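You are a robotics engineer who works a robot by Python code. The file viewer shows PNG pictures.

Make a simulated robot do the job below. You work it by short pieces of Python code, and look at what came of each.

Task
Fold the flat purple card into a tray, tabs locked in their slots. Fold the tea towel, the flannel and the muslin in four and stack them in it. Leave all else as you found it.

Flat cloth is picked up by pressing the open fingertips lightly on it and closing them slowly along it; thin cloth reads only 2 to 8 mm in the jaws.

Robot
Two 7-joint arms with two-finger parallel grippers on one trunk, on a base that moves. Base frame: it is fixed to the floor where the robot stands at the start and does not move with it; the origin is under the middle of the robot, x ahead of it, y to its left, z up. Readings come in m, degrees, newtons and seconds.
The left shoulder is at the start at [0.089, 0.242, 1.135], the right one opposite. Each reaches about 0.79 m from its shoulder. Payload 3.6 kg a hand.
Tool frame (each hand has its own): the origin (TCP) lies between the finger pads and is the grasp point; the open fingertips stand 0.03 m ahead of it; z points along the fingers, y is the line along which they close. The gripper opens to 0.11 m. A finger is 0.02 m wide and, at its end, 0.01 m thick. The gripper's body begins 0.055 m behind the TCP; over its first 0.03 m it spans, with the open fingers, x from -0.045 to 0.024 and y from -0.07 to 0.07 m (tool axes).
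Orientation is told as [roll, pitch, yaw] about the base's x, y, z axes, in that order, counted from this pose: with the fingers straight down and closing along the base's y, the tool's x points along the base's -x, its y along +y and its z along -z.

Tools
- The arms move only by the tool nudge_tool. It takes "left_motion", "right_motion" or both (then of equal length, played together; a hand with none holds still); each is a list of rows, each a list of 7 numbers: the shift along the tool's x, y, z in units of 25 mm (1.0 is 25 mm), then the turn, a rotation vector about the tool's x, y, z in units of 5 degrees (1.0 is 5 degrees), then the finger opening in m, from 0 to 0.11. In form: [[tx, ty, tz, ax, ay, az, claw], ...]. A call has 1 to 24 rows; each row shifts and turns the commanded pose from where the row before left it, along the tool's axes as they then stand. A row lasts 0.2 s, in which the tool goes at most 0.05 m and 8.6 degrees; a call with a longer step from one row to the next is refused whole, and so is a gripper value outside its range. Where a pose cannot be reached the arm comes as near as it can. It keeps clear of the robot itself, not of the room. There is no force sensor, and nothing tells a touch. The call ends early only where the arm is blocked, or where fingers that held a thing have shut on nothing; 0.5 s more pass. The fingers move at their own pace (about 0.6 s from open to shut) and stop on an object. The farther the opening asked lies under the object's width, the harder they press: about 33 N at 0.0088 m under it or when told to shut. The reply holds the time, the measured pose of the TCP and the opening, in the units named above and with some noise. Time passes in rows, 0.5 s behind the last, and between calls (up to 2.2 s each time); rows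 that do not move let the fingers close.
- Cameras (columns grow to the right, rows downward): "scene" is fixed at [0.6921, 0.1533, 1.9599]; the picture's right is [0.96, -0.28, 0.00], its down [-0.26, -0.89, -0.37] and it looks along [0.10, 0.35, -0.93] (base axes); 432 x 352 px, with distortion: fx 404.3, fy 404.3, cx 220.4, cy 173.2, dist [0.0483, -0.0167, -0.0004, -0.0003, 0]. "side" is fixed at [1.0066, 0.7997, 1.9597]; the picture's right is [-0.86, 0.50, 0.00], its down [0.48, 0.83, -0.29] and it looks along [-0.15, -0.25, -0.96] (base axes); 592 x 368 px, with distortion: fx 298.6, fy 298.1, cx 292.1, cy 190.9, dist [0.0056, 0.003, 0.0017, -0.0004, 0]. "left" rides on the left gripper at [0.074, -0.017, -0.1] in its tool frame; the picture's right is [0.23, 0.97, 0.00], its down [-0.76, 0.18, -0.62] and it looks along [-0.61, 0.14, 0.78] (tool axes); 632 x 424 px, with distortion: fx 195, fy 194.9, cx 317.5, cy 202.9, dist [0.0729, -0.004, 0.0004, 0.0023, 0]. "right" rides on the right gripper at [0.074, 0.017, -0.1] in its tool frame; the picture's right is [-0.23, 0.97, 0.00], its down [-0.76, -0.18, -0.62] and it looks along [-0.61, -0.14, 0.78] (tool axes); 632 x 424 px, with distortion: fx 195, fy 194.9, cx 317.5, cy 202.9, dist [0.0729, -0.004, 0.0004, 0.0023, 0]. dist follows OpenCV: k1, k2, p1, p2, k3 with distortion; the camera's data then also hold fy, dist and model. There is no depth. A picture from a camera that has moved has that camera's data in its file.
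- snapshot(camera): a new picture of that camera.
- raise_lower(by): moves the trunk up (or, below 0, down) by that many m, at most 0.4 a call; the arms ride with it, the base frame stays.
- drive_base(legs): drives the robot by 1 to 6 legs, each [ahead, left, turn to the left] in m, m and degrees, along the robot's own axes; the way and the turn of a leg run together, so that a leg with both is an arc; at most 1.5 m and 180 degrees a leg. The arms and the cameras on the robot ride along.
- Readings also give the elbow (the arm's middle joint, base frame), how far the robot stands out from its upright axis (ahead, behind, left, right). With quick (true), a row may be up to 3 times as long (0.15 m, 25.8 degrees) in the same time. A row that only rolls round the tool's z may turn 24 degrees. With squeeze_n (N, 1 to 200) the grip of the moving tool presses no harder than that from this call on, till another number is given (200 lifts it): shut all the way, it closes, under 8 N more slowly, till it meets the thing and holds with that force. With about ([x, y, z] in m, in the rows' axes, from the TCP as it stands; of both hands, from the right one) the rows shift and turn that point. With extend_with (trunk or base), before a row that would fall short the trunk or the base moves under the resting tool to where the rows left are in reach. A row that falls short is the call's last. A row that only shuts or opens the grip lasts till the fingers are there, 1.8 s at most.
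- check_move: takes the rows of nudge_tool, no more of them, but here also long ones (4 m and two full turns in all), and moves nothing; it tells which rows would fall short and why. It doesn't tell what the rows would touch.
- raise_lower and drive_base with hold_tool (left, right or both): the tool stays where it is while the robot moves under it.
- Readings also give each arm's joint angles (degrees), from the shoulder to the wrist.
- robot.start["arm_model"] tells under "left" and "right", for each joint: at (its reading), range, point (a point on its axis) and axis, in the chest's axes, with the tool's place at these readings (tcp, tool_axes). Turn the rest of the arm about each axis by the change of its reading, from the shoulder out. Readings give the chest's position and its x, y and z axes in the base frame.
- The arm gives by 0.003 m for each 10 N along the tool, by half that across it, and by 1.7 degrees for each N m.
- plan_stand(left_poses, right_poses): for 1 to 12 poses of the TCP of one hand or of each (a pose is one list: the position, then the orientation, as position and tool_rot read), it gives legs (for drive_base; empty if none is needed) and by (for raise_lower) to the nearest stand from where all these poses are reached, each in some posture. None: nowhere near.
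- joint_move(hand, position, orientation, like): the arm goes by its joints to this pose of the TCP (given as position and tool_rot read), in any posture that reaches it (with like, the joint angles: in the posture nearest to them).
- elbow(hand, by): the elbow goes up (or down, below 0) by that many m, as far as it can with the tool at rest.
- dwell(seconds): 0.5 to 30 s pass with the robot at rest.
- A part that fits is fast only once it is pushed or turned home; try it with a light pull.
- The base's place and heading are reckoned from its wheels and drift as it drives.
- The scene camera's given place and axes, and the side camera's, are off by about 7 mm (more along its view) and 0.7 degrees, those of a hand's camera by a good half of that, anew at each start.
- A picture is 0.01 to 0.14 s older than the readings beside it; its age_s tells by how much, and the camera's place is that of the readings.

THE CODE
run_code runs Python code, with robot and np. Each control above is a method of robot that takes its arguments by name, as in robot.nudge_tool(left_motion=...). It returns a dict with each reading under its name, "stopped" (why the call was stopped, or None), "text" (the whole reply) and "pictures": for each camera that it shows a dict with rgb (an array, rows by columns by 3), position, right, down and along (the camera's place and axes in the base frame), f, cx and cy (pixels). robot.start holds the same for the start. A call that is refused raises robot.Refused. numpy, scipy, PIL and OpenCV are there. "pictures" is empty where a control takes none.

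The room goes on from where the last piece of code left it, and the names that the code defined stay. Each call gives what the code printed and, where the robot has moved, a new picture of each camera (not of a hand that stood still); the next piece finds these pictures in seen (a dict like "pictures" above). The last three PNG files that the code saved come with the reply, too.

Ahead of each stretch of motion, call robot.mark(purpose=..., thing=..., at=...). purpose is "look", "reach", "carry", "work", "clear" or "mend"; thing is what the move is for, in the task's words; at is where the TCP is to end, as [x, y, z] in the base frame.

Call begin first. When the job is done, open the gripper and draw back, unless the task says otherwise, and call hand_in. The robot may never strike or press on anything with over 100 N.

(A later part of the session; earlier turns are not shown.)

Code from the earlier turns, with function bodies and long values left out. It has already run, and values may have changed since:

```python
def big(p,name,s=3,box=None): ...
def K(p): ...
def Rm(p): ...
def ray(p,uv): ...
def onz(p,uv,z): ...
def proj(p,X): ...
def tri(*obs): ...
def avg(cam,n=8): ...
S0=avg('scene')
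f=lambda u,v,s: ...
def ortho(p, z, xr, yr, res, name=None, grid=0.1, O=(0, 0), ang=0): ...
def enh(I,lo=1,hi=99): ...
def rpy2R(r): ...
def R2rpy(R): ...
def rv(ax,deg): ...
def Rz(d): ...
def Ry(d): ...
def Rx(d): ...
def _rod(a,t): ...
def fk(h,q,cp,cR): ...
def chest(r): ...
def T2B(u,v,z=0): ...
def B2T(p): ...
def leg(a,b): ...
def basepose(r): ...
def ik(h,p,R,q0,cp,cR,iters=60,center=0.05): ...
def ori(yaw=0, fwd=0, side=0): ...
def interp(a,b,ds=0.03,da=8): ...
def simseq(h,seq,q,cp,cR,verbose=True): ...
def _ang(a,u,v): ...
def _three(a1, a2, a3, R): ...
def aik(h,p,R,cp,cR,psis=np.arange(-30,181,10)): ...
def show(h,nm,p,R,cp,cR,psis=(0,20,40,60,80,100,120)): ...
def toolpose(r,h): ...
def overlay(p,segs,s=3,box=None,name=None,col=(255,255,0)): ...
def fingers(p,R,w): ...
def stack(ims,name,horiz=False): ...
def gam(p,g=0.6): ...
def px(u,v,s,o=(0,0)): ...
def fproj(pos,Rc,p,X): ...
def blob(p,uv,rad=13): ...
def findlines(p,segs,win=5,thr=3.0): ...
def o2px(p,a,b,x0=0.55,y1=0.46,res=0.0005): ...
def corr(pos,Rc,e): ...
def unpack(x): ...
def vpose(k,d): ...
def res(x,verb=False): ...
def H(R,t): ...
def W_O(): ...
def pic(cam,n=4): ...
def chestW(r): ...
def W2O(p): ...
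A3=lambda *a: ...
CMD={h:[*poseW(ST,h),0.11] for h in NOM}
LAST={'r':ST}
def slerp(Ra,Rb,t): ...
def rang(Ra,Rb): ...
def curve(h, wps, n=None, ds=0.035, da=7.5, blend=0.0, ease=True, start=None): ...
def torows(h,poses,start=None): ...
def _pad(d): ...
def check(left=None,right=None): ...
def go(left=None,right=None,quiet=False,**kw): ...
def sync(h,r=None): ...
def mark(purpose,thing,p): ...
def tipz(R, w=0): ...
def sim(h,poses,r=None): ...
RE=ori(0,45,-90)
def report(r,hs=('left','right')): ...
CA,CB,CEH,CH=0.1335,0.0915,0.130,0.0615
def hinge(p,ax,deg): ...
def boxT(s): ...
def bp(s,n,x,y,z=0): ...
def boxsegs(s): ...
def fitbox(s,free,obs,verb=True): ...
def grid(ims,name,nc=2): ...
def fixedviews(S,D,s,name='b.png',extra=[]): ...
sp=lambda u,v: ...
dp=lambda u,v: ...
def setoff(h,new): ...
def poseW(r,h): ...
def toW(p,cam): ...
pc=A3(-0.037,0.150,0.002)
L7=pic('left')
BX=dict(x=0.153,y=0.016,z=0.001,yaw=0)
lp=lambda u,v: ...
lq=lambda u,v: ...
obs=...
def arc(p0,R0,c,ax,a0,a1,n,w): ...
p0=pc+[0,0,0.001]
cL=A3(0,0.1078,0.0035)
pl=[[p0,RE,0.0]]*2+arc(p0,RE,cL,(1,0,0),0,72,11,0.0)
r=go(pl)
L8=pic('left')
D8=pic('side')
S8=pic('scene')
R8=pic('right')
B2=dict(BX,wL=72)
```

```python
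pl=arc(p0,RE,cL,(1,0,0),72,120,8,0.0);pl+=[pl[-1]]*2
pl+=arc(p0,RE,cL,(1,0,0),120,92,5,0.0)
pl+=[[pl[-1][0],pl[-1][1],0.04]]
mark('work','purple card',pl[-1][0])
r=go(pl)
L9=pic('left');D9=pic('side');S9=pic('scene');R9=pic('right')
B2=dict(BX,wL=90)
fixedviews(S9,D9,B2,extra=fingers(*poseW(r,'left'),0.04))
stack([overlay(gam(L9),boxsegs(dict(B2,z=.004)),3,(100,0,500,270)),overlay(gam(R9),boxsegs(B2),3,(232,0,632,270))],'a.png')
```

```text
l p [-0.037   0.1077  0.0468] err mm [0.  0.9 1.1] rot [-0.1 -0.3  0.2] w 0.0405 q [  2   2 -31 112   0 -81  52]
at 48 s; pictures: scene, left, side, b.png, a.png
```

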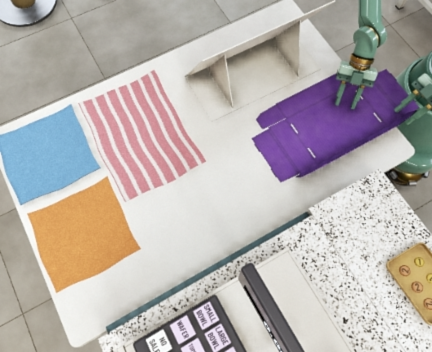

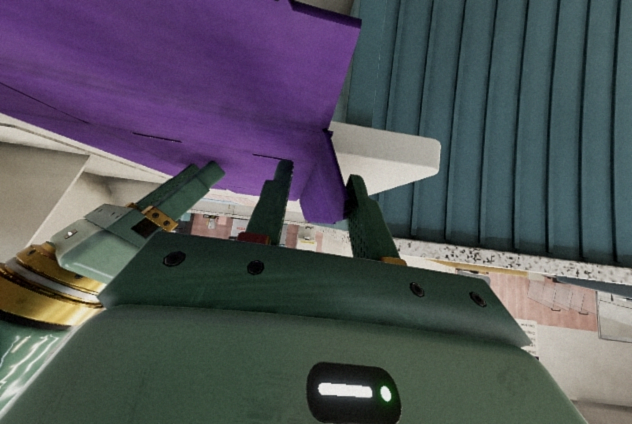

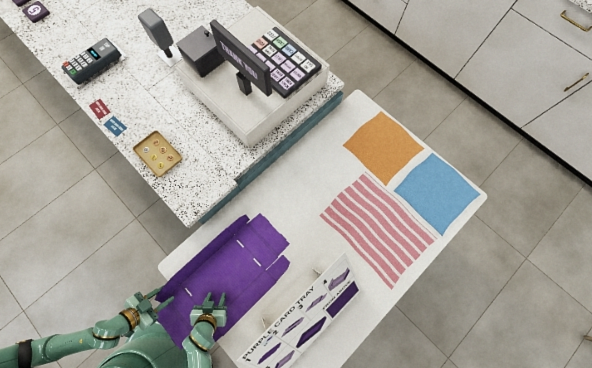

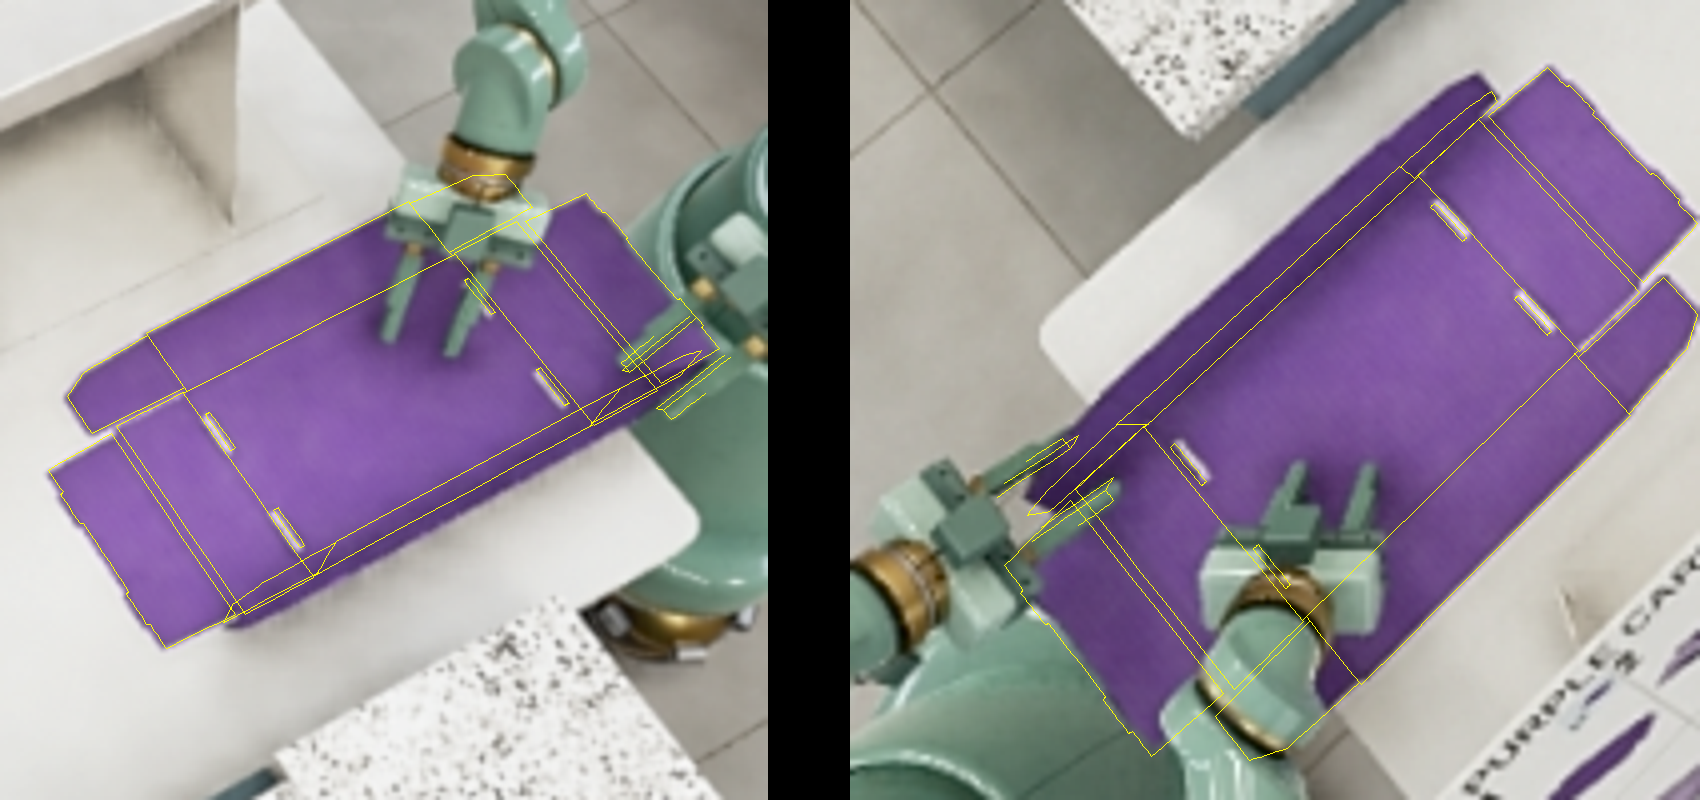

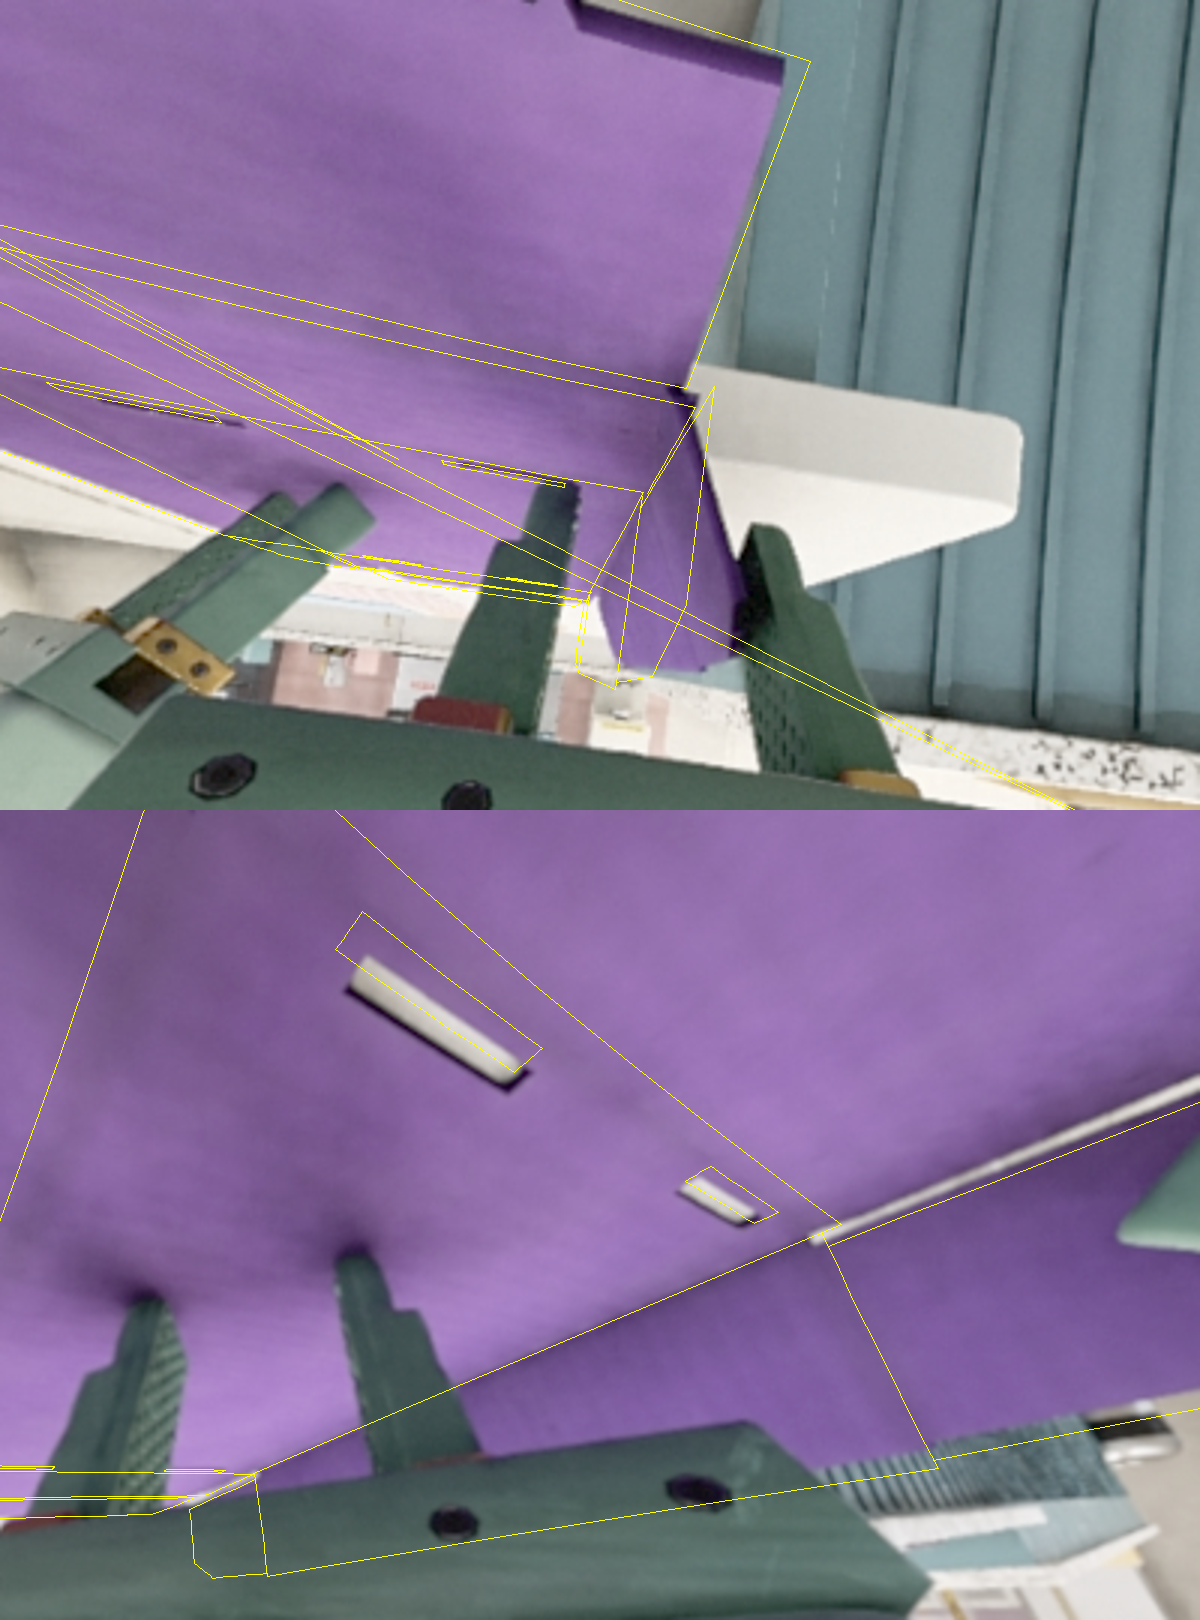

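```python
s=fitbox(B2,['wL'],[(D9,('eLF',.2165,.135),dp(1481,72)),(D9,('wL',.13,.153),dp(1378,146))])
def tipcorners(w,side):  # corners of one fingertip (side=+1/-1), or of both (0), in the tool frame
    ys=[side*w/2,side*(w/2+0.009)] if side else [-w/2-0.009,w/2+0.009]
    return np.array([(x,y,0.03) for x in(-.0095,.0095) for y in ys])
def touch(R,w,side,P,n,k=400):
    # TCP that puts the fingertip on the plane through P (outward normal n), touching near P
    C=tipcorners(w,side)@R.T;d=C@n;wt=np.exp(-k*(d-d.min()));c=wt@C/wt.sum()
    p=A3(P)-c;return p-n*((p+C-P)@n).min()
def wallpush(sy,yh,zh,X,R,w,side,phis,r=0.042,gap=0.0):
    out=[]
    for ph in phis:
        a=np.radians(ph);d=A3(0,sy*np.cos(a),np.sin(a));n=A3(0,sy*np.sin(a),-np.cos(a))
        out.append([touch(R,w,side,A3(X,yh,zh)+r*d+n*(0.001+gap),n),R,w])
    return out
RP=ori(0,25,-35)
print(RP[:,1])
wp=wallpush(1,0.1075,0.003,0.115,RP,0.045,1,[55,68,84,100,116,130,142,150])
for x in wp:print(x[0].round(3))
pl=curve('left',[(A3(-0.02,0.118,0.060),ori(0,38,-15),0.045),wp[0]],n=8,blend=1)+wp[1:]+[wp[-1]]*2+wallpush(1,0.1075,0.003,0.115,RP,0.045,1,[138,118,98,80,68])
def handpts(p,R,w):
    P=[(x,s*(w/2+y),z) for x in(-.01,.01) for s in(-1,1) for y,z in[(0,.03),(.009,.03),(0,0),(.014,0),(0,-.03),(.018,-.03),(0,-.055),(.018,-.055)]]
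    P+=[(x,y,z) for x in(-.024,.024) for y in np.linspace(-.058,.058,7) for z in(-.055,-.08,-.11)]+[(-.045,y,z) for y in(-.02,.02) for z in(-.07,-.11)]
    P+=[(x,y,z) for x in(.06,.095) for y in(-.04,0,.04) for z in(-.09,-.125)]+[(.04*np.cos(t),.04*np.sin(t),z) for t in np.arange(0,6.2,.8) for z in(-.14,-.17,-.2,-.23)]
    return np.array(P)@R.T+p
from scipy.spatial.distance import cdist
def gap(a,b): return cdist(handpts(*a),handpts(*b)).min()
print('hand gap',[round(gap(x,CMD['right']),3) for x in pl]);print('low',[round(handpts(*x)[:,2].min(),3) for x in pl])
check(pl)
```

```text
{'wL': 66.5703} res [-0.8  0.9  0.4 -0.4]
[ 0.      0.8192 -0.5736]
[0.102 0.13  0.072]
[0.105 0.123 0.078]
[0.108 0.112 0.082]
[0.109 0.101 0.083]
[0.11  0.089 0.081]
[0.11  0.079 0.076]
[0.11  0.071 0.071]
[0.11  0.067 0.067]
hand gap [np.float64(0.1), np.float64(0.096), np.float64(0.091), np.float64(0.085), np.float64(0.084), np.float64(0.082), np.float64(0.088), np.float64(0.094), np.float64(0.092), np.float64(0.087), np.float64(0.08), np.float64(0.072), np.float64(0.064), np.float64(0.056), np.float64(0.051), np.float64(0.051), np.float64(0.051), np.float64(0.058), np.float64(0.07), np.float64(0.081), np.float64(0.088), np.float64(0.092)]
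low [np.float64(0.019), np.float64(0.021), np.float64(0.022), np.float64(0.023), np.float64(0.024), np.float64(0.026), np.float64(0.027), np.float64(0.028), np.float64(0.034), np.float64(0.038), np.float64(0.039), np.float64(0.037), np.float64(0.032), np.float64(0.027), np.float64(0.023), np.float64(0.023), np.float64(0.023), np.float64(0.029), np.float64(0.036), np.float64(0.039), np.float64(0.038), np.float64(0.034)]
check 22 every row is in reach
at 48 s; pictures: scene, side
```

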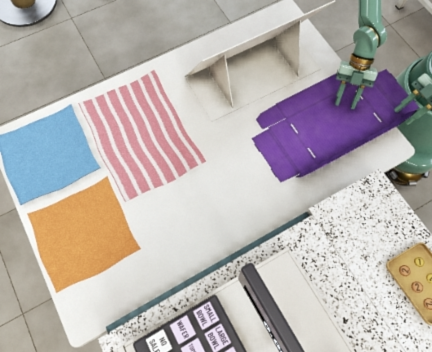

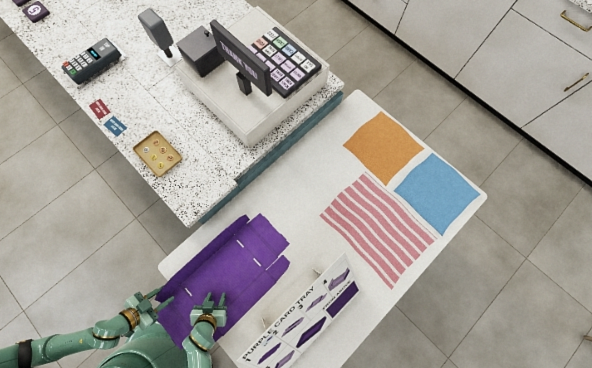

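```python
mark('work','purple card',wp[-1][0])
r=go(pl)
L10=pic('left');D10=pic('side');S10=pic('scene');R10=pic('right')
B2=dict(BX,wL=80)
fixedviews(S10,D10,B2)
stack([overlay(gam(L10),boxsegs(dict(B2,z=.004)),3,(100,0,500,270)),overlay(gam(R10),boxsegs(B2),3,(232,0,632,270))],'a.png')
```

```text
l p [0.1046 0.1245 0.0796] err mm [-0.7  1.8  1.9] rot [ 0.1 -0.2  0. ] w 0.0444 q [ 33   3 -10  80  62 -88  42]
at 53 s; pictures: scene, left, side, b.png, a.png
```

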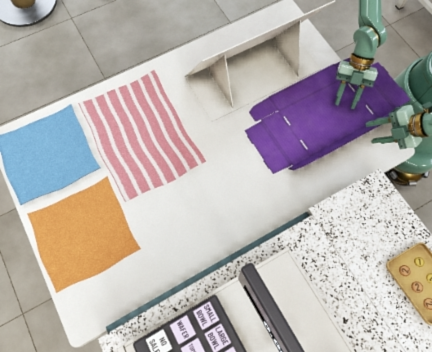

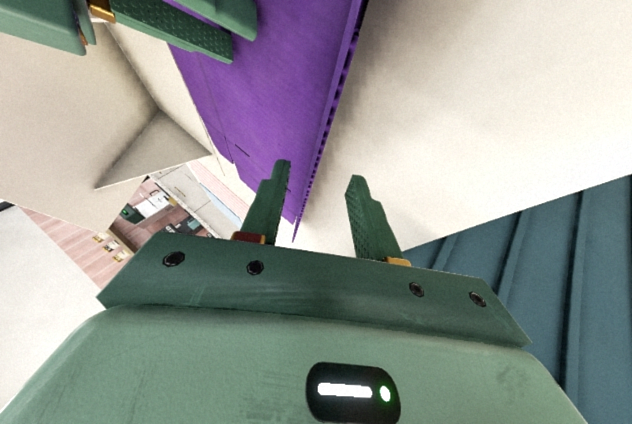

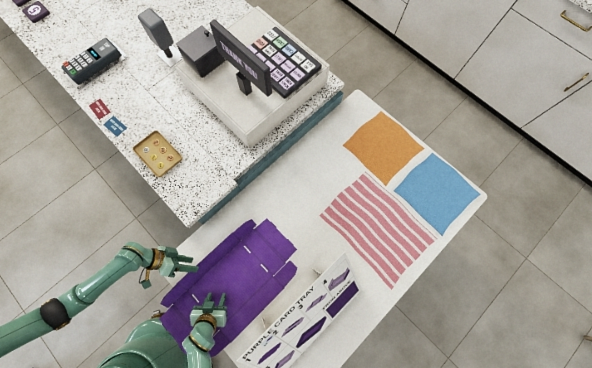

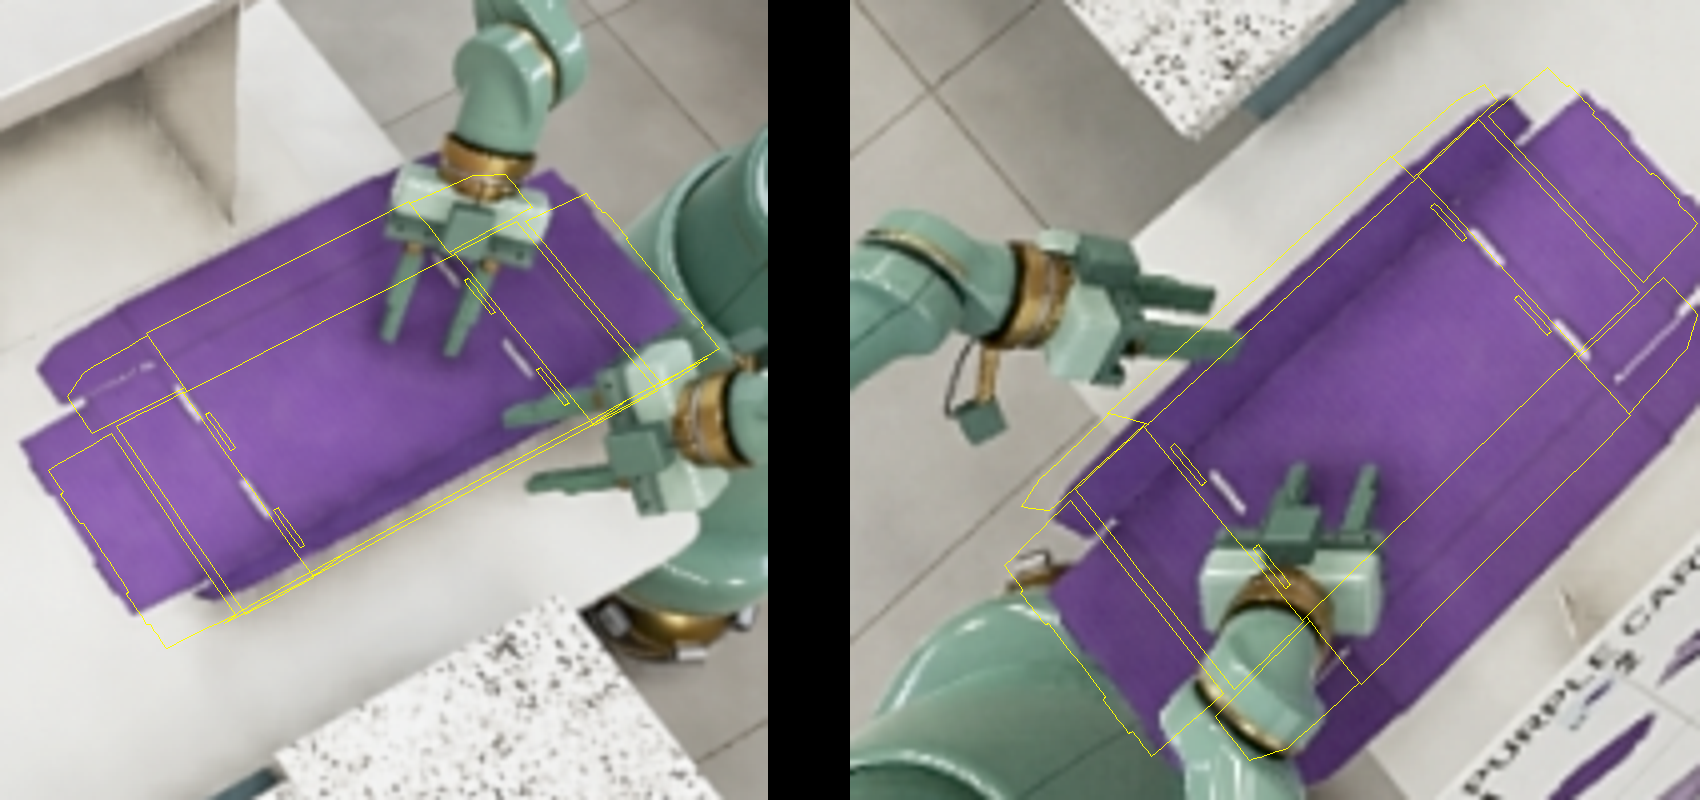

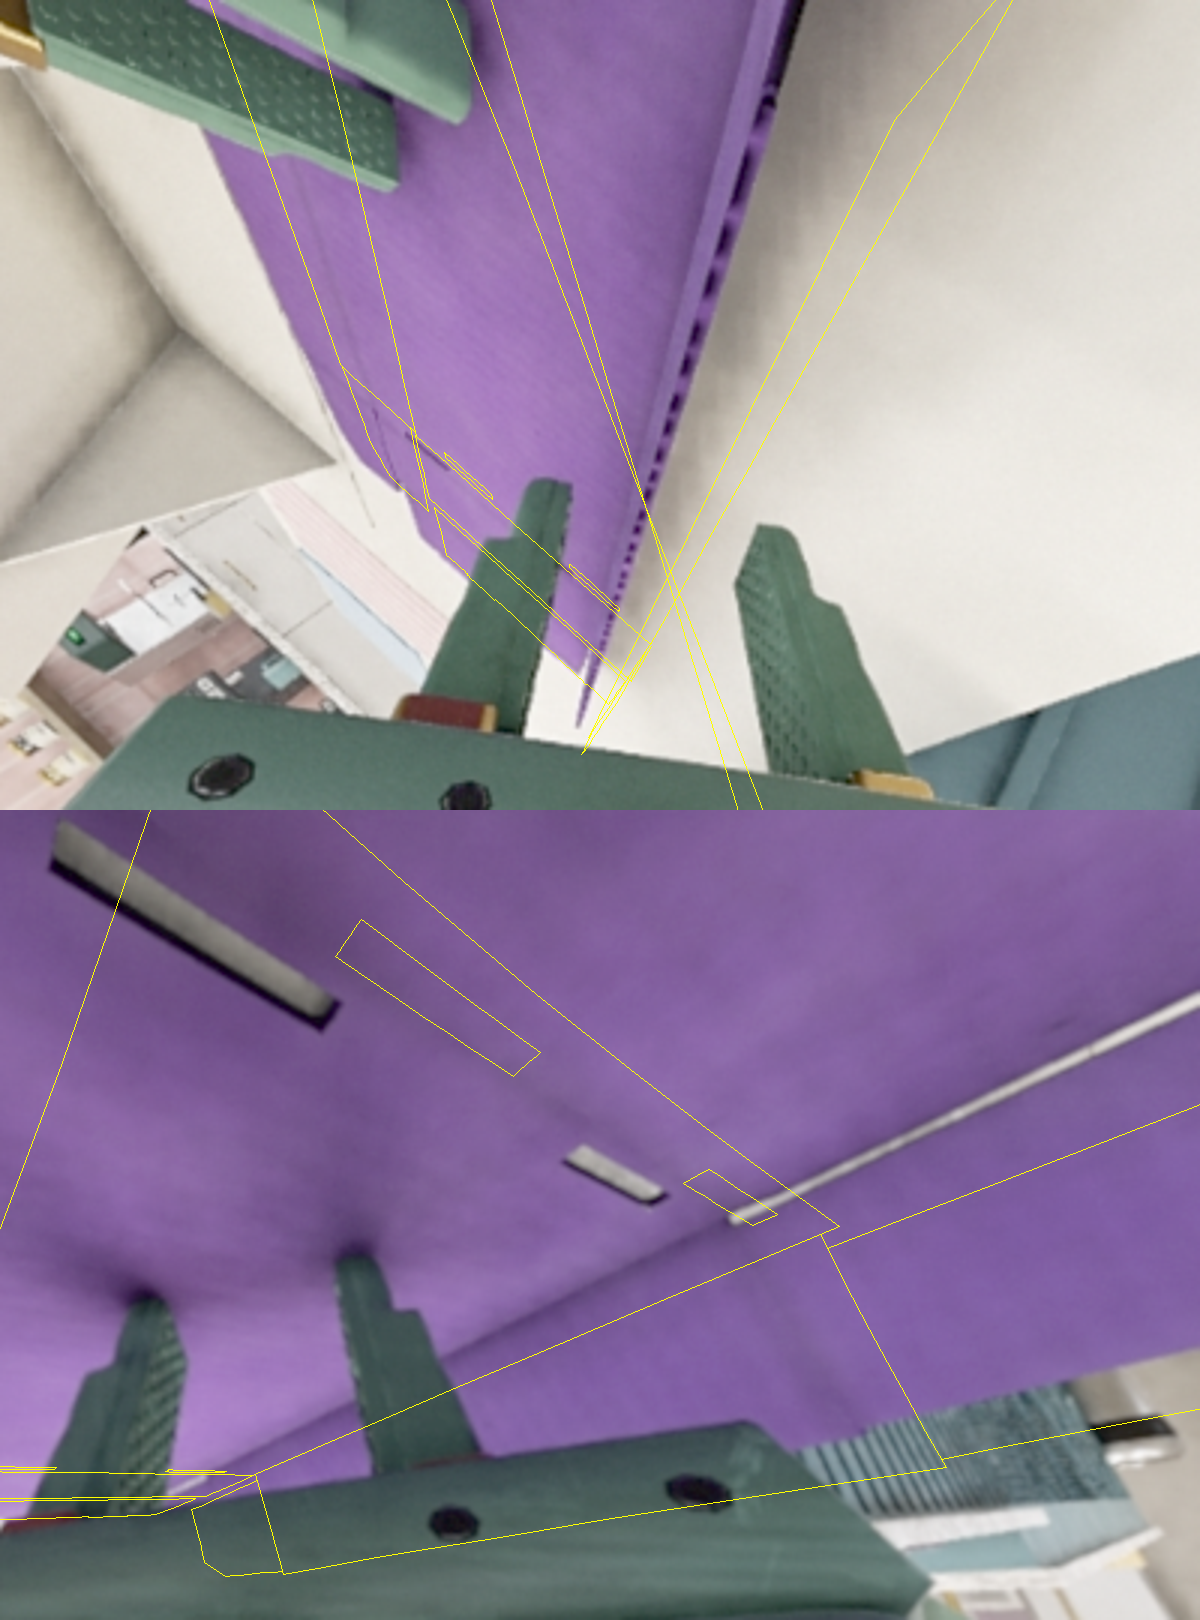

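```python
BX=fitbox(dict(BX,wL=70),['x','y','yaw','wL'],[(S10,('base',.1265,-.0485),sp(188,403)),(S10,('base',.1265,.0485),sp(255,499)),(S10,('base',-.1265,.0485),sp(517,358)),(D10,('base',.1265,.0485),dp(1487,246)),(D10,('base',.1265,-.0485),dp(1571,339)),(D10,('base',-.1265,.0485),dp(1228,492)),(D10,('eLF',.2165,.135),dp(1510,95)),(D10,('eLN',-.2165,.135),dp(1053,516))])
d=np.abs(S10['rgb'].astype(int)-S0['rgb'].astype(int)).sum(-1)
big(np.clip(d*3,0,255).astype(np.uint8),'a.png',3)
fixedviews(S10,D10,BX)
report(LAST['r'])
```

```text
{'x': 0.1622, 'y': -0.0184, 'yaw': 0.1649, 'wL': 56.78} res [-0.2  0.1 -0.  -0.1 -0.   0.2 -0.1  0.   0.3  0.1 -0.1 -0.1 -0.1 -0.1
 -0.3  0.2]
 l p [0.1046 0.1245 0.0796] err mm [-0.7  1.8  1.9] rot [ 0.1 -0.2  0. ] w 0.0444 q [ 33   3 -10  80  62 -88  42]
 r p [ 0.0867 -0.0285  0.0312] err mm [-1.1 -2.3  2.2] rot [-0.2  0.1 -0.4] w 0.0399 q [  77   22 -110   78   62  -34   46]
at 53 s; pictures: a.png, b.png
```

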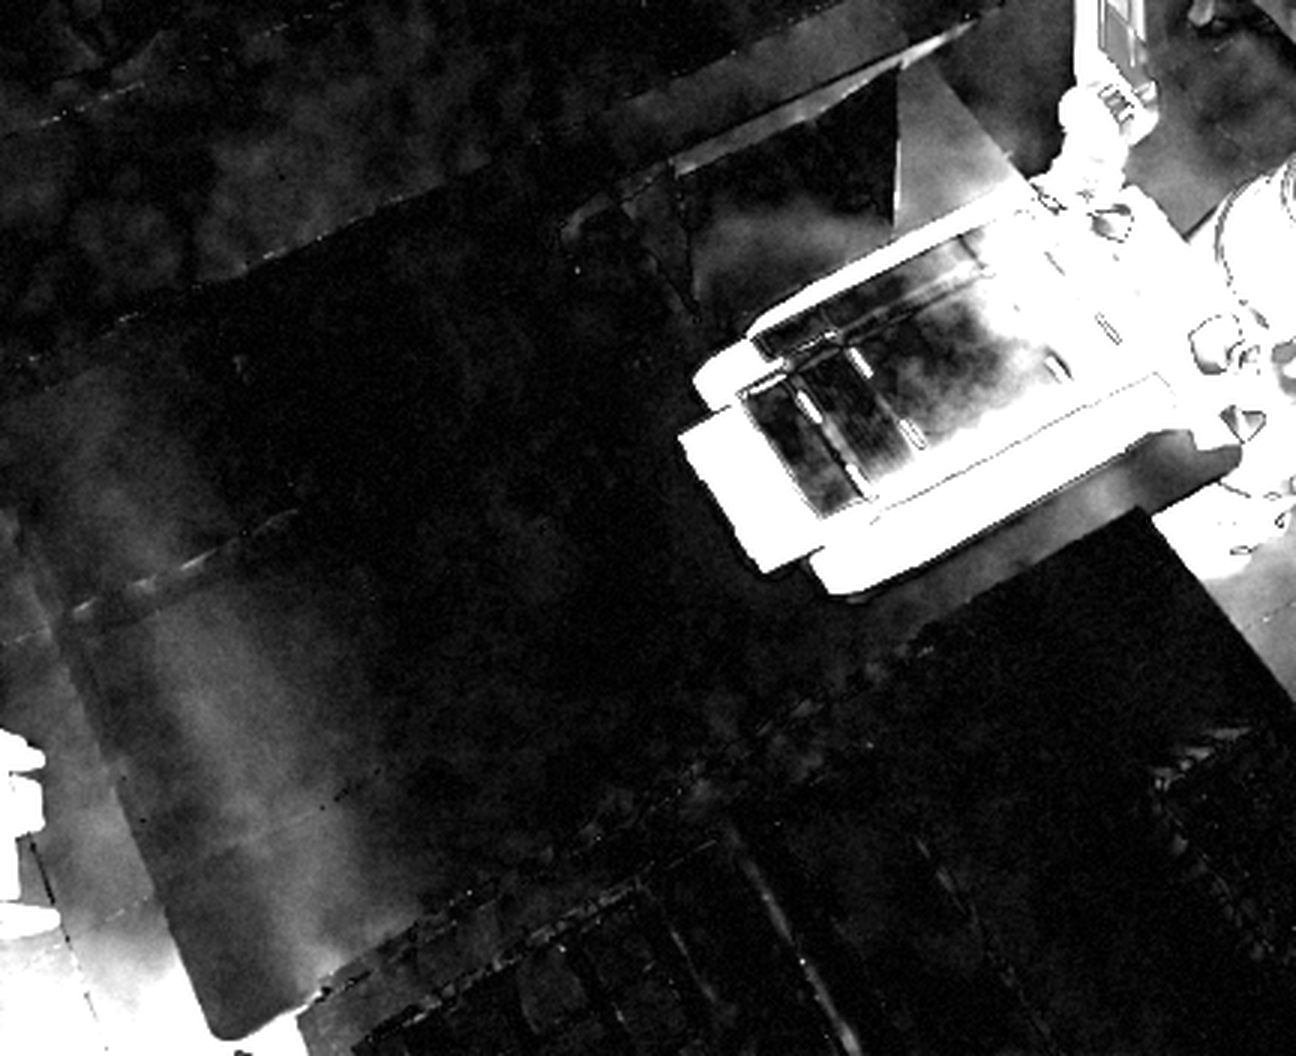

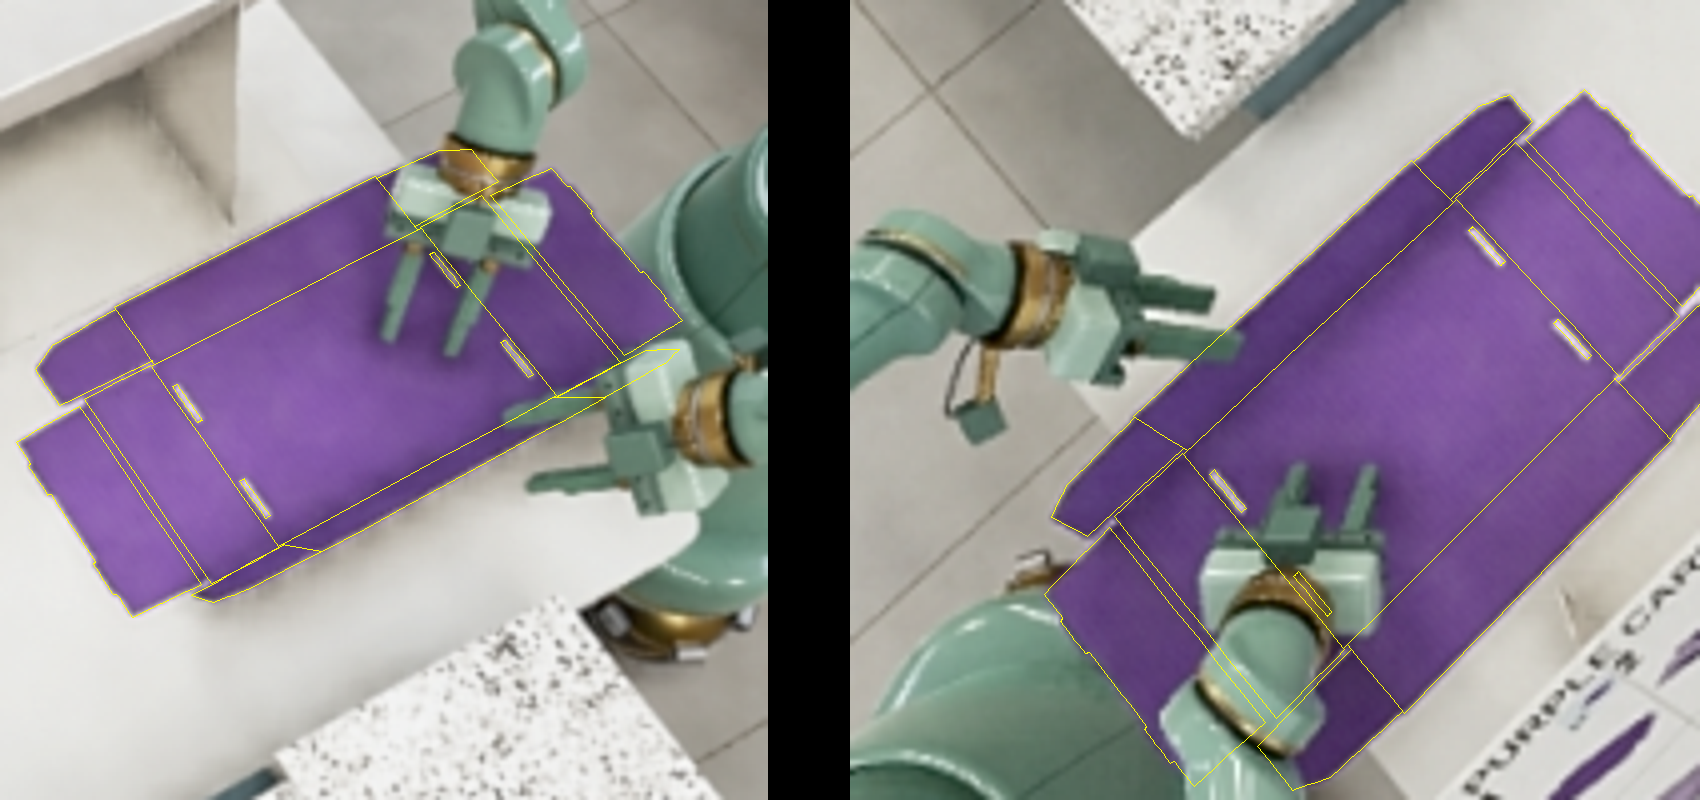

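```python
yh=BX['y']+CB-0.001;wP=0.034
wp=wallpush(1,yh,0.002,0.15,RP,wP,1,[54,64,76,88,100,112,125],r=0.05)
wp2=wallpush(1,yh,0.002,0.15,RP,wP,1,[135,145,152,156],r=0.05)
pl=curve('left',[wp[0]],n=3)+wp[1:]
print([round(gap(x,CMD['right']),3) for x in pl+wp2])
q=CMD['right'][0]+[0,0,-0.0035]
pr=curve('right',[(q,None,None)],n=2)
mark('mend','purple card',wp2[-1][0])
r=go(pl,pr)
L11=pic('left');D11=pic('side');S11=pic('scene');R11=pic('right')
B2=dict(BX,wL=125)
fixedviews(S11,D11,B2)
stack([overlay(gam(L11),boxsegs(dict(B2,z=.004)),3,(100,0,500,270)),overlay(gam(R11),boxsegs(B2),3,(232,0,632,270))],'a.png')
```

```text
[np.float64(0.091), np.float64(0.091), np.float64(0.093), np.float64(0.094), np.float64(0.09), np.float64(0.082), np.float64(0.073), np.float64(0.063), np.float64(0.051), np.float64(0.042), np.float64(0.033), np.float64(0.028), np.float64(0.025)]
 l p [0.1443 0.0498 0.0829] err mm [-0.8  2.6  2.6] rot [ 0.6 -0.3  0. ] w 0.0348 q [ 42  -5 -15  64  53 -79  41]
 r p [ 0.0866 -0.0285  0.0311] err mm [-1.2 -2.3  5.6] rot [-0.2 -0.  -0.3] w 0.0399 q [  77   22 -110   78   62  -34   46]
at 55 s; pictures: scene, left, side, b.png, a.png
```

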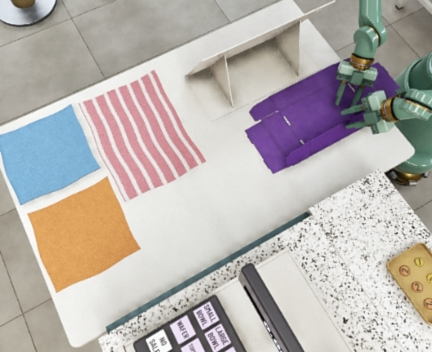

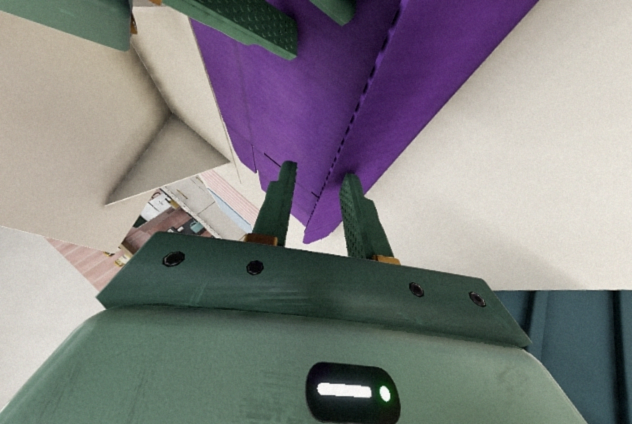

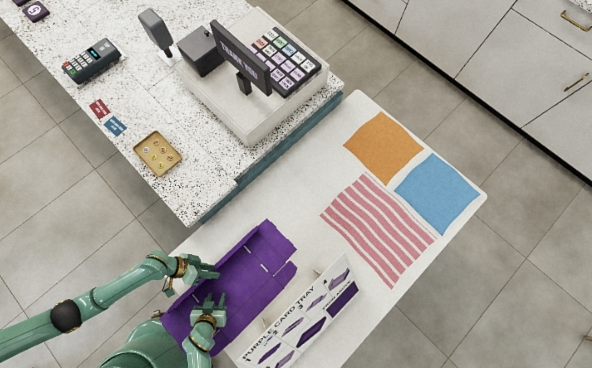

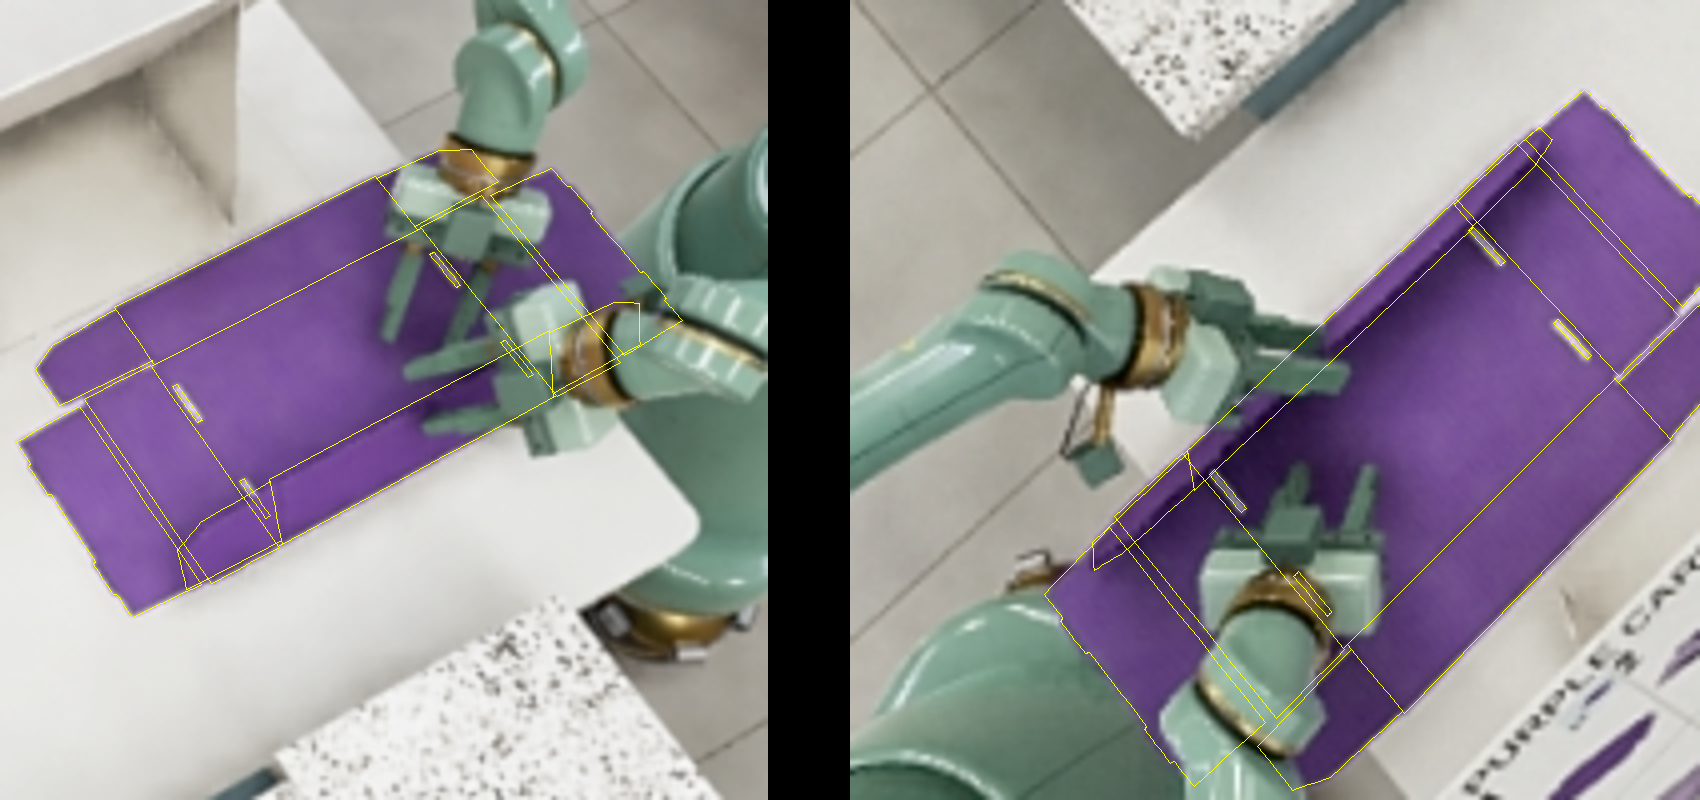

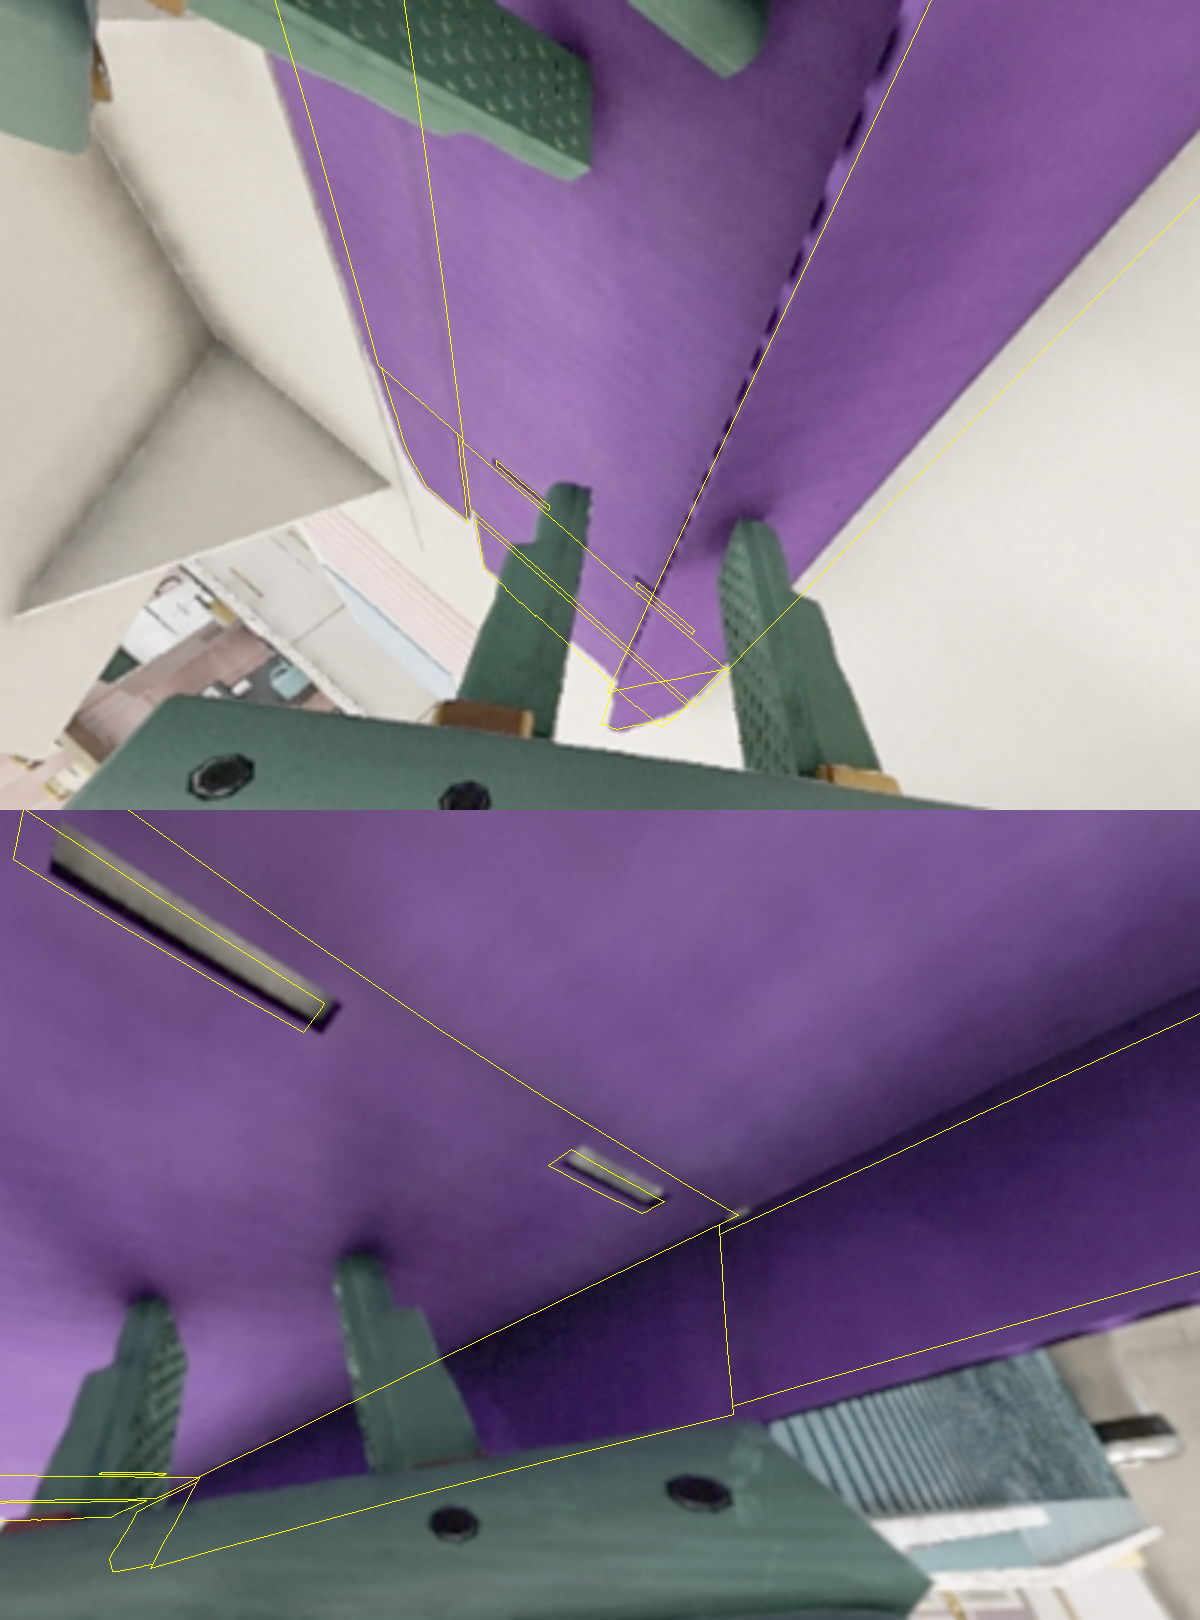

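```python
pl=wp2+[wp2[-1]]*2+wallpush(1,yh,0.002,0.15,RP,wP,1,[145,128,108,88,72,62],r=0.05)
mark('work','purple card',wp2[-1][0])
r=go(pl)
L12=pic('left');D12=pic('side');S12=pic('scene');R12=pic('right')
B2=dict(BX,wL=85)
fixedviews(S12,D12,B2)
stack([overlay(gam(L12),boxsegs(dict(B2,z=.002)),3,(100,0,500,270)),overlay(gam(R12),boxsegs(B2),3,(232,0,632,270))],'a.png')
```

```text
l p [0.1382 0.1001 0.0795] err mm [-0.8  1.1  1.3] rot [ 0.4 -0.4 -0.1] w 0.0345 q [ 40   0 -12  68  58 -82  38]
at 58 s; pictures: scene, left, side, b.png, a.png
```

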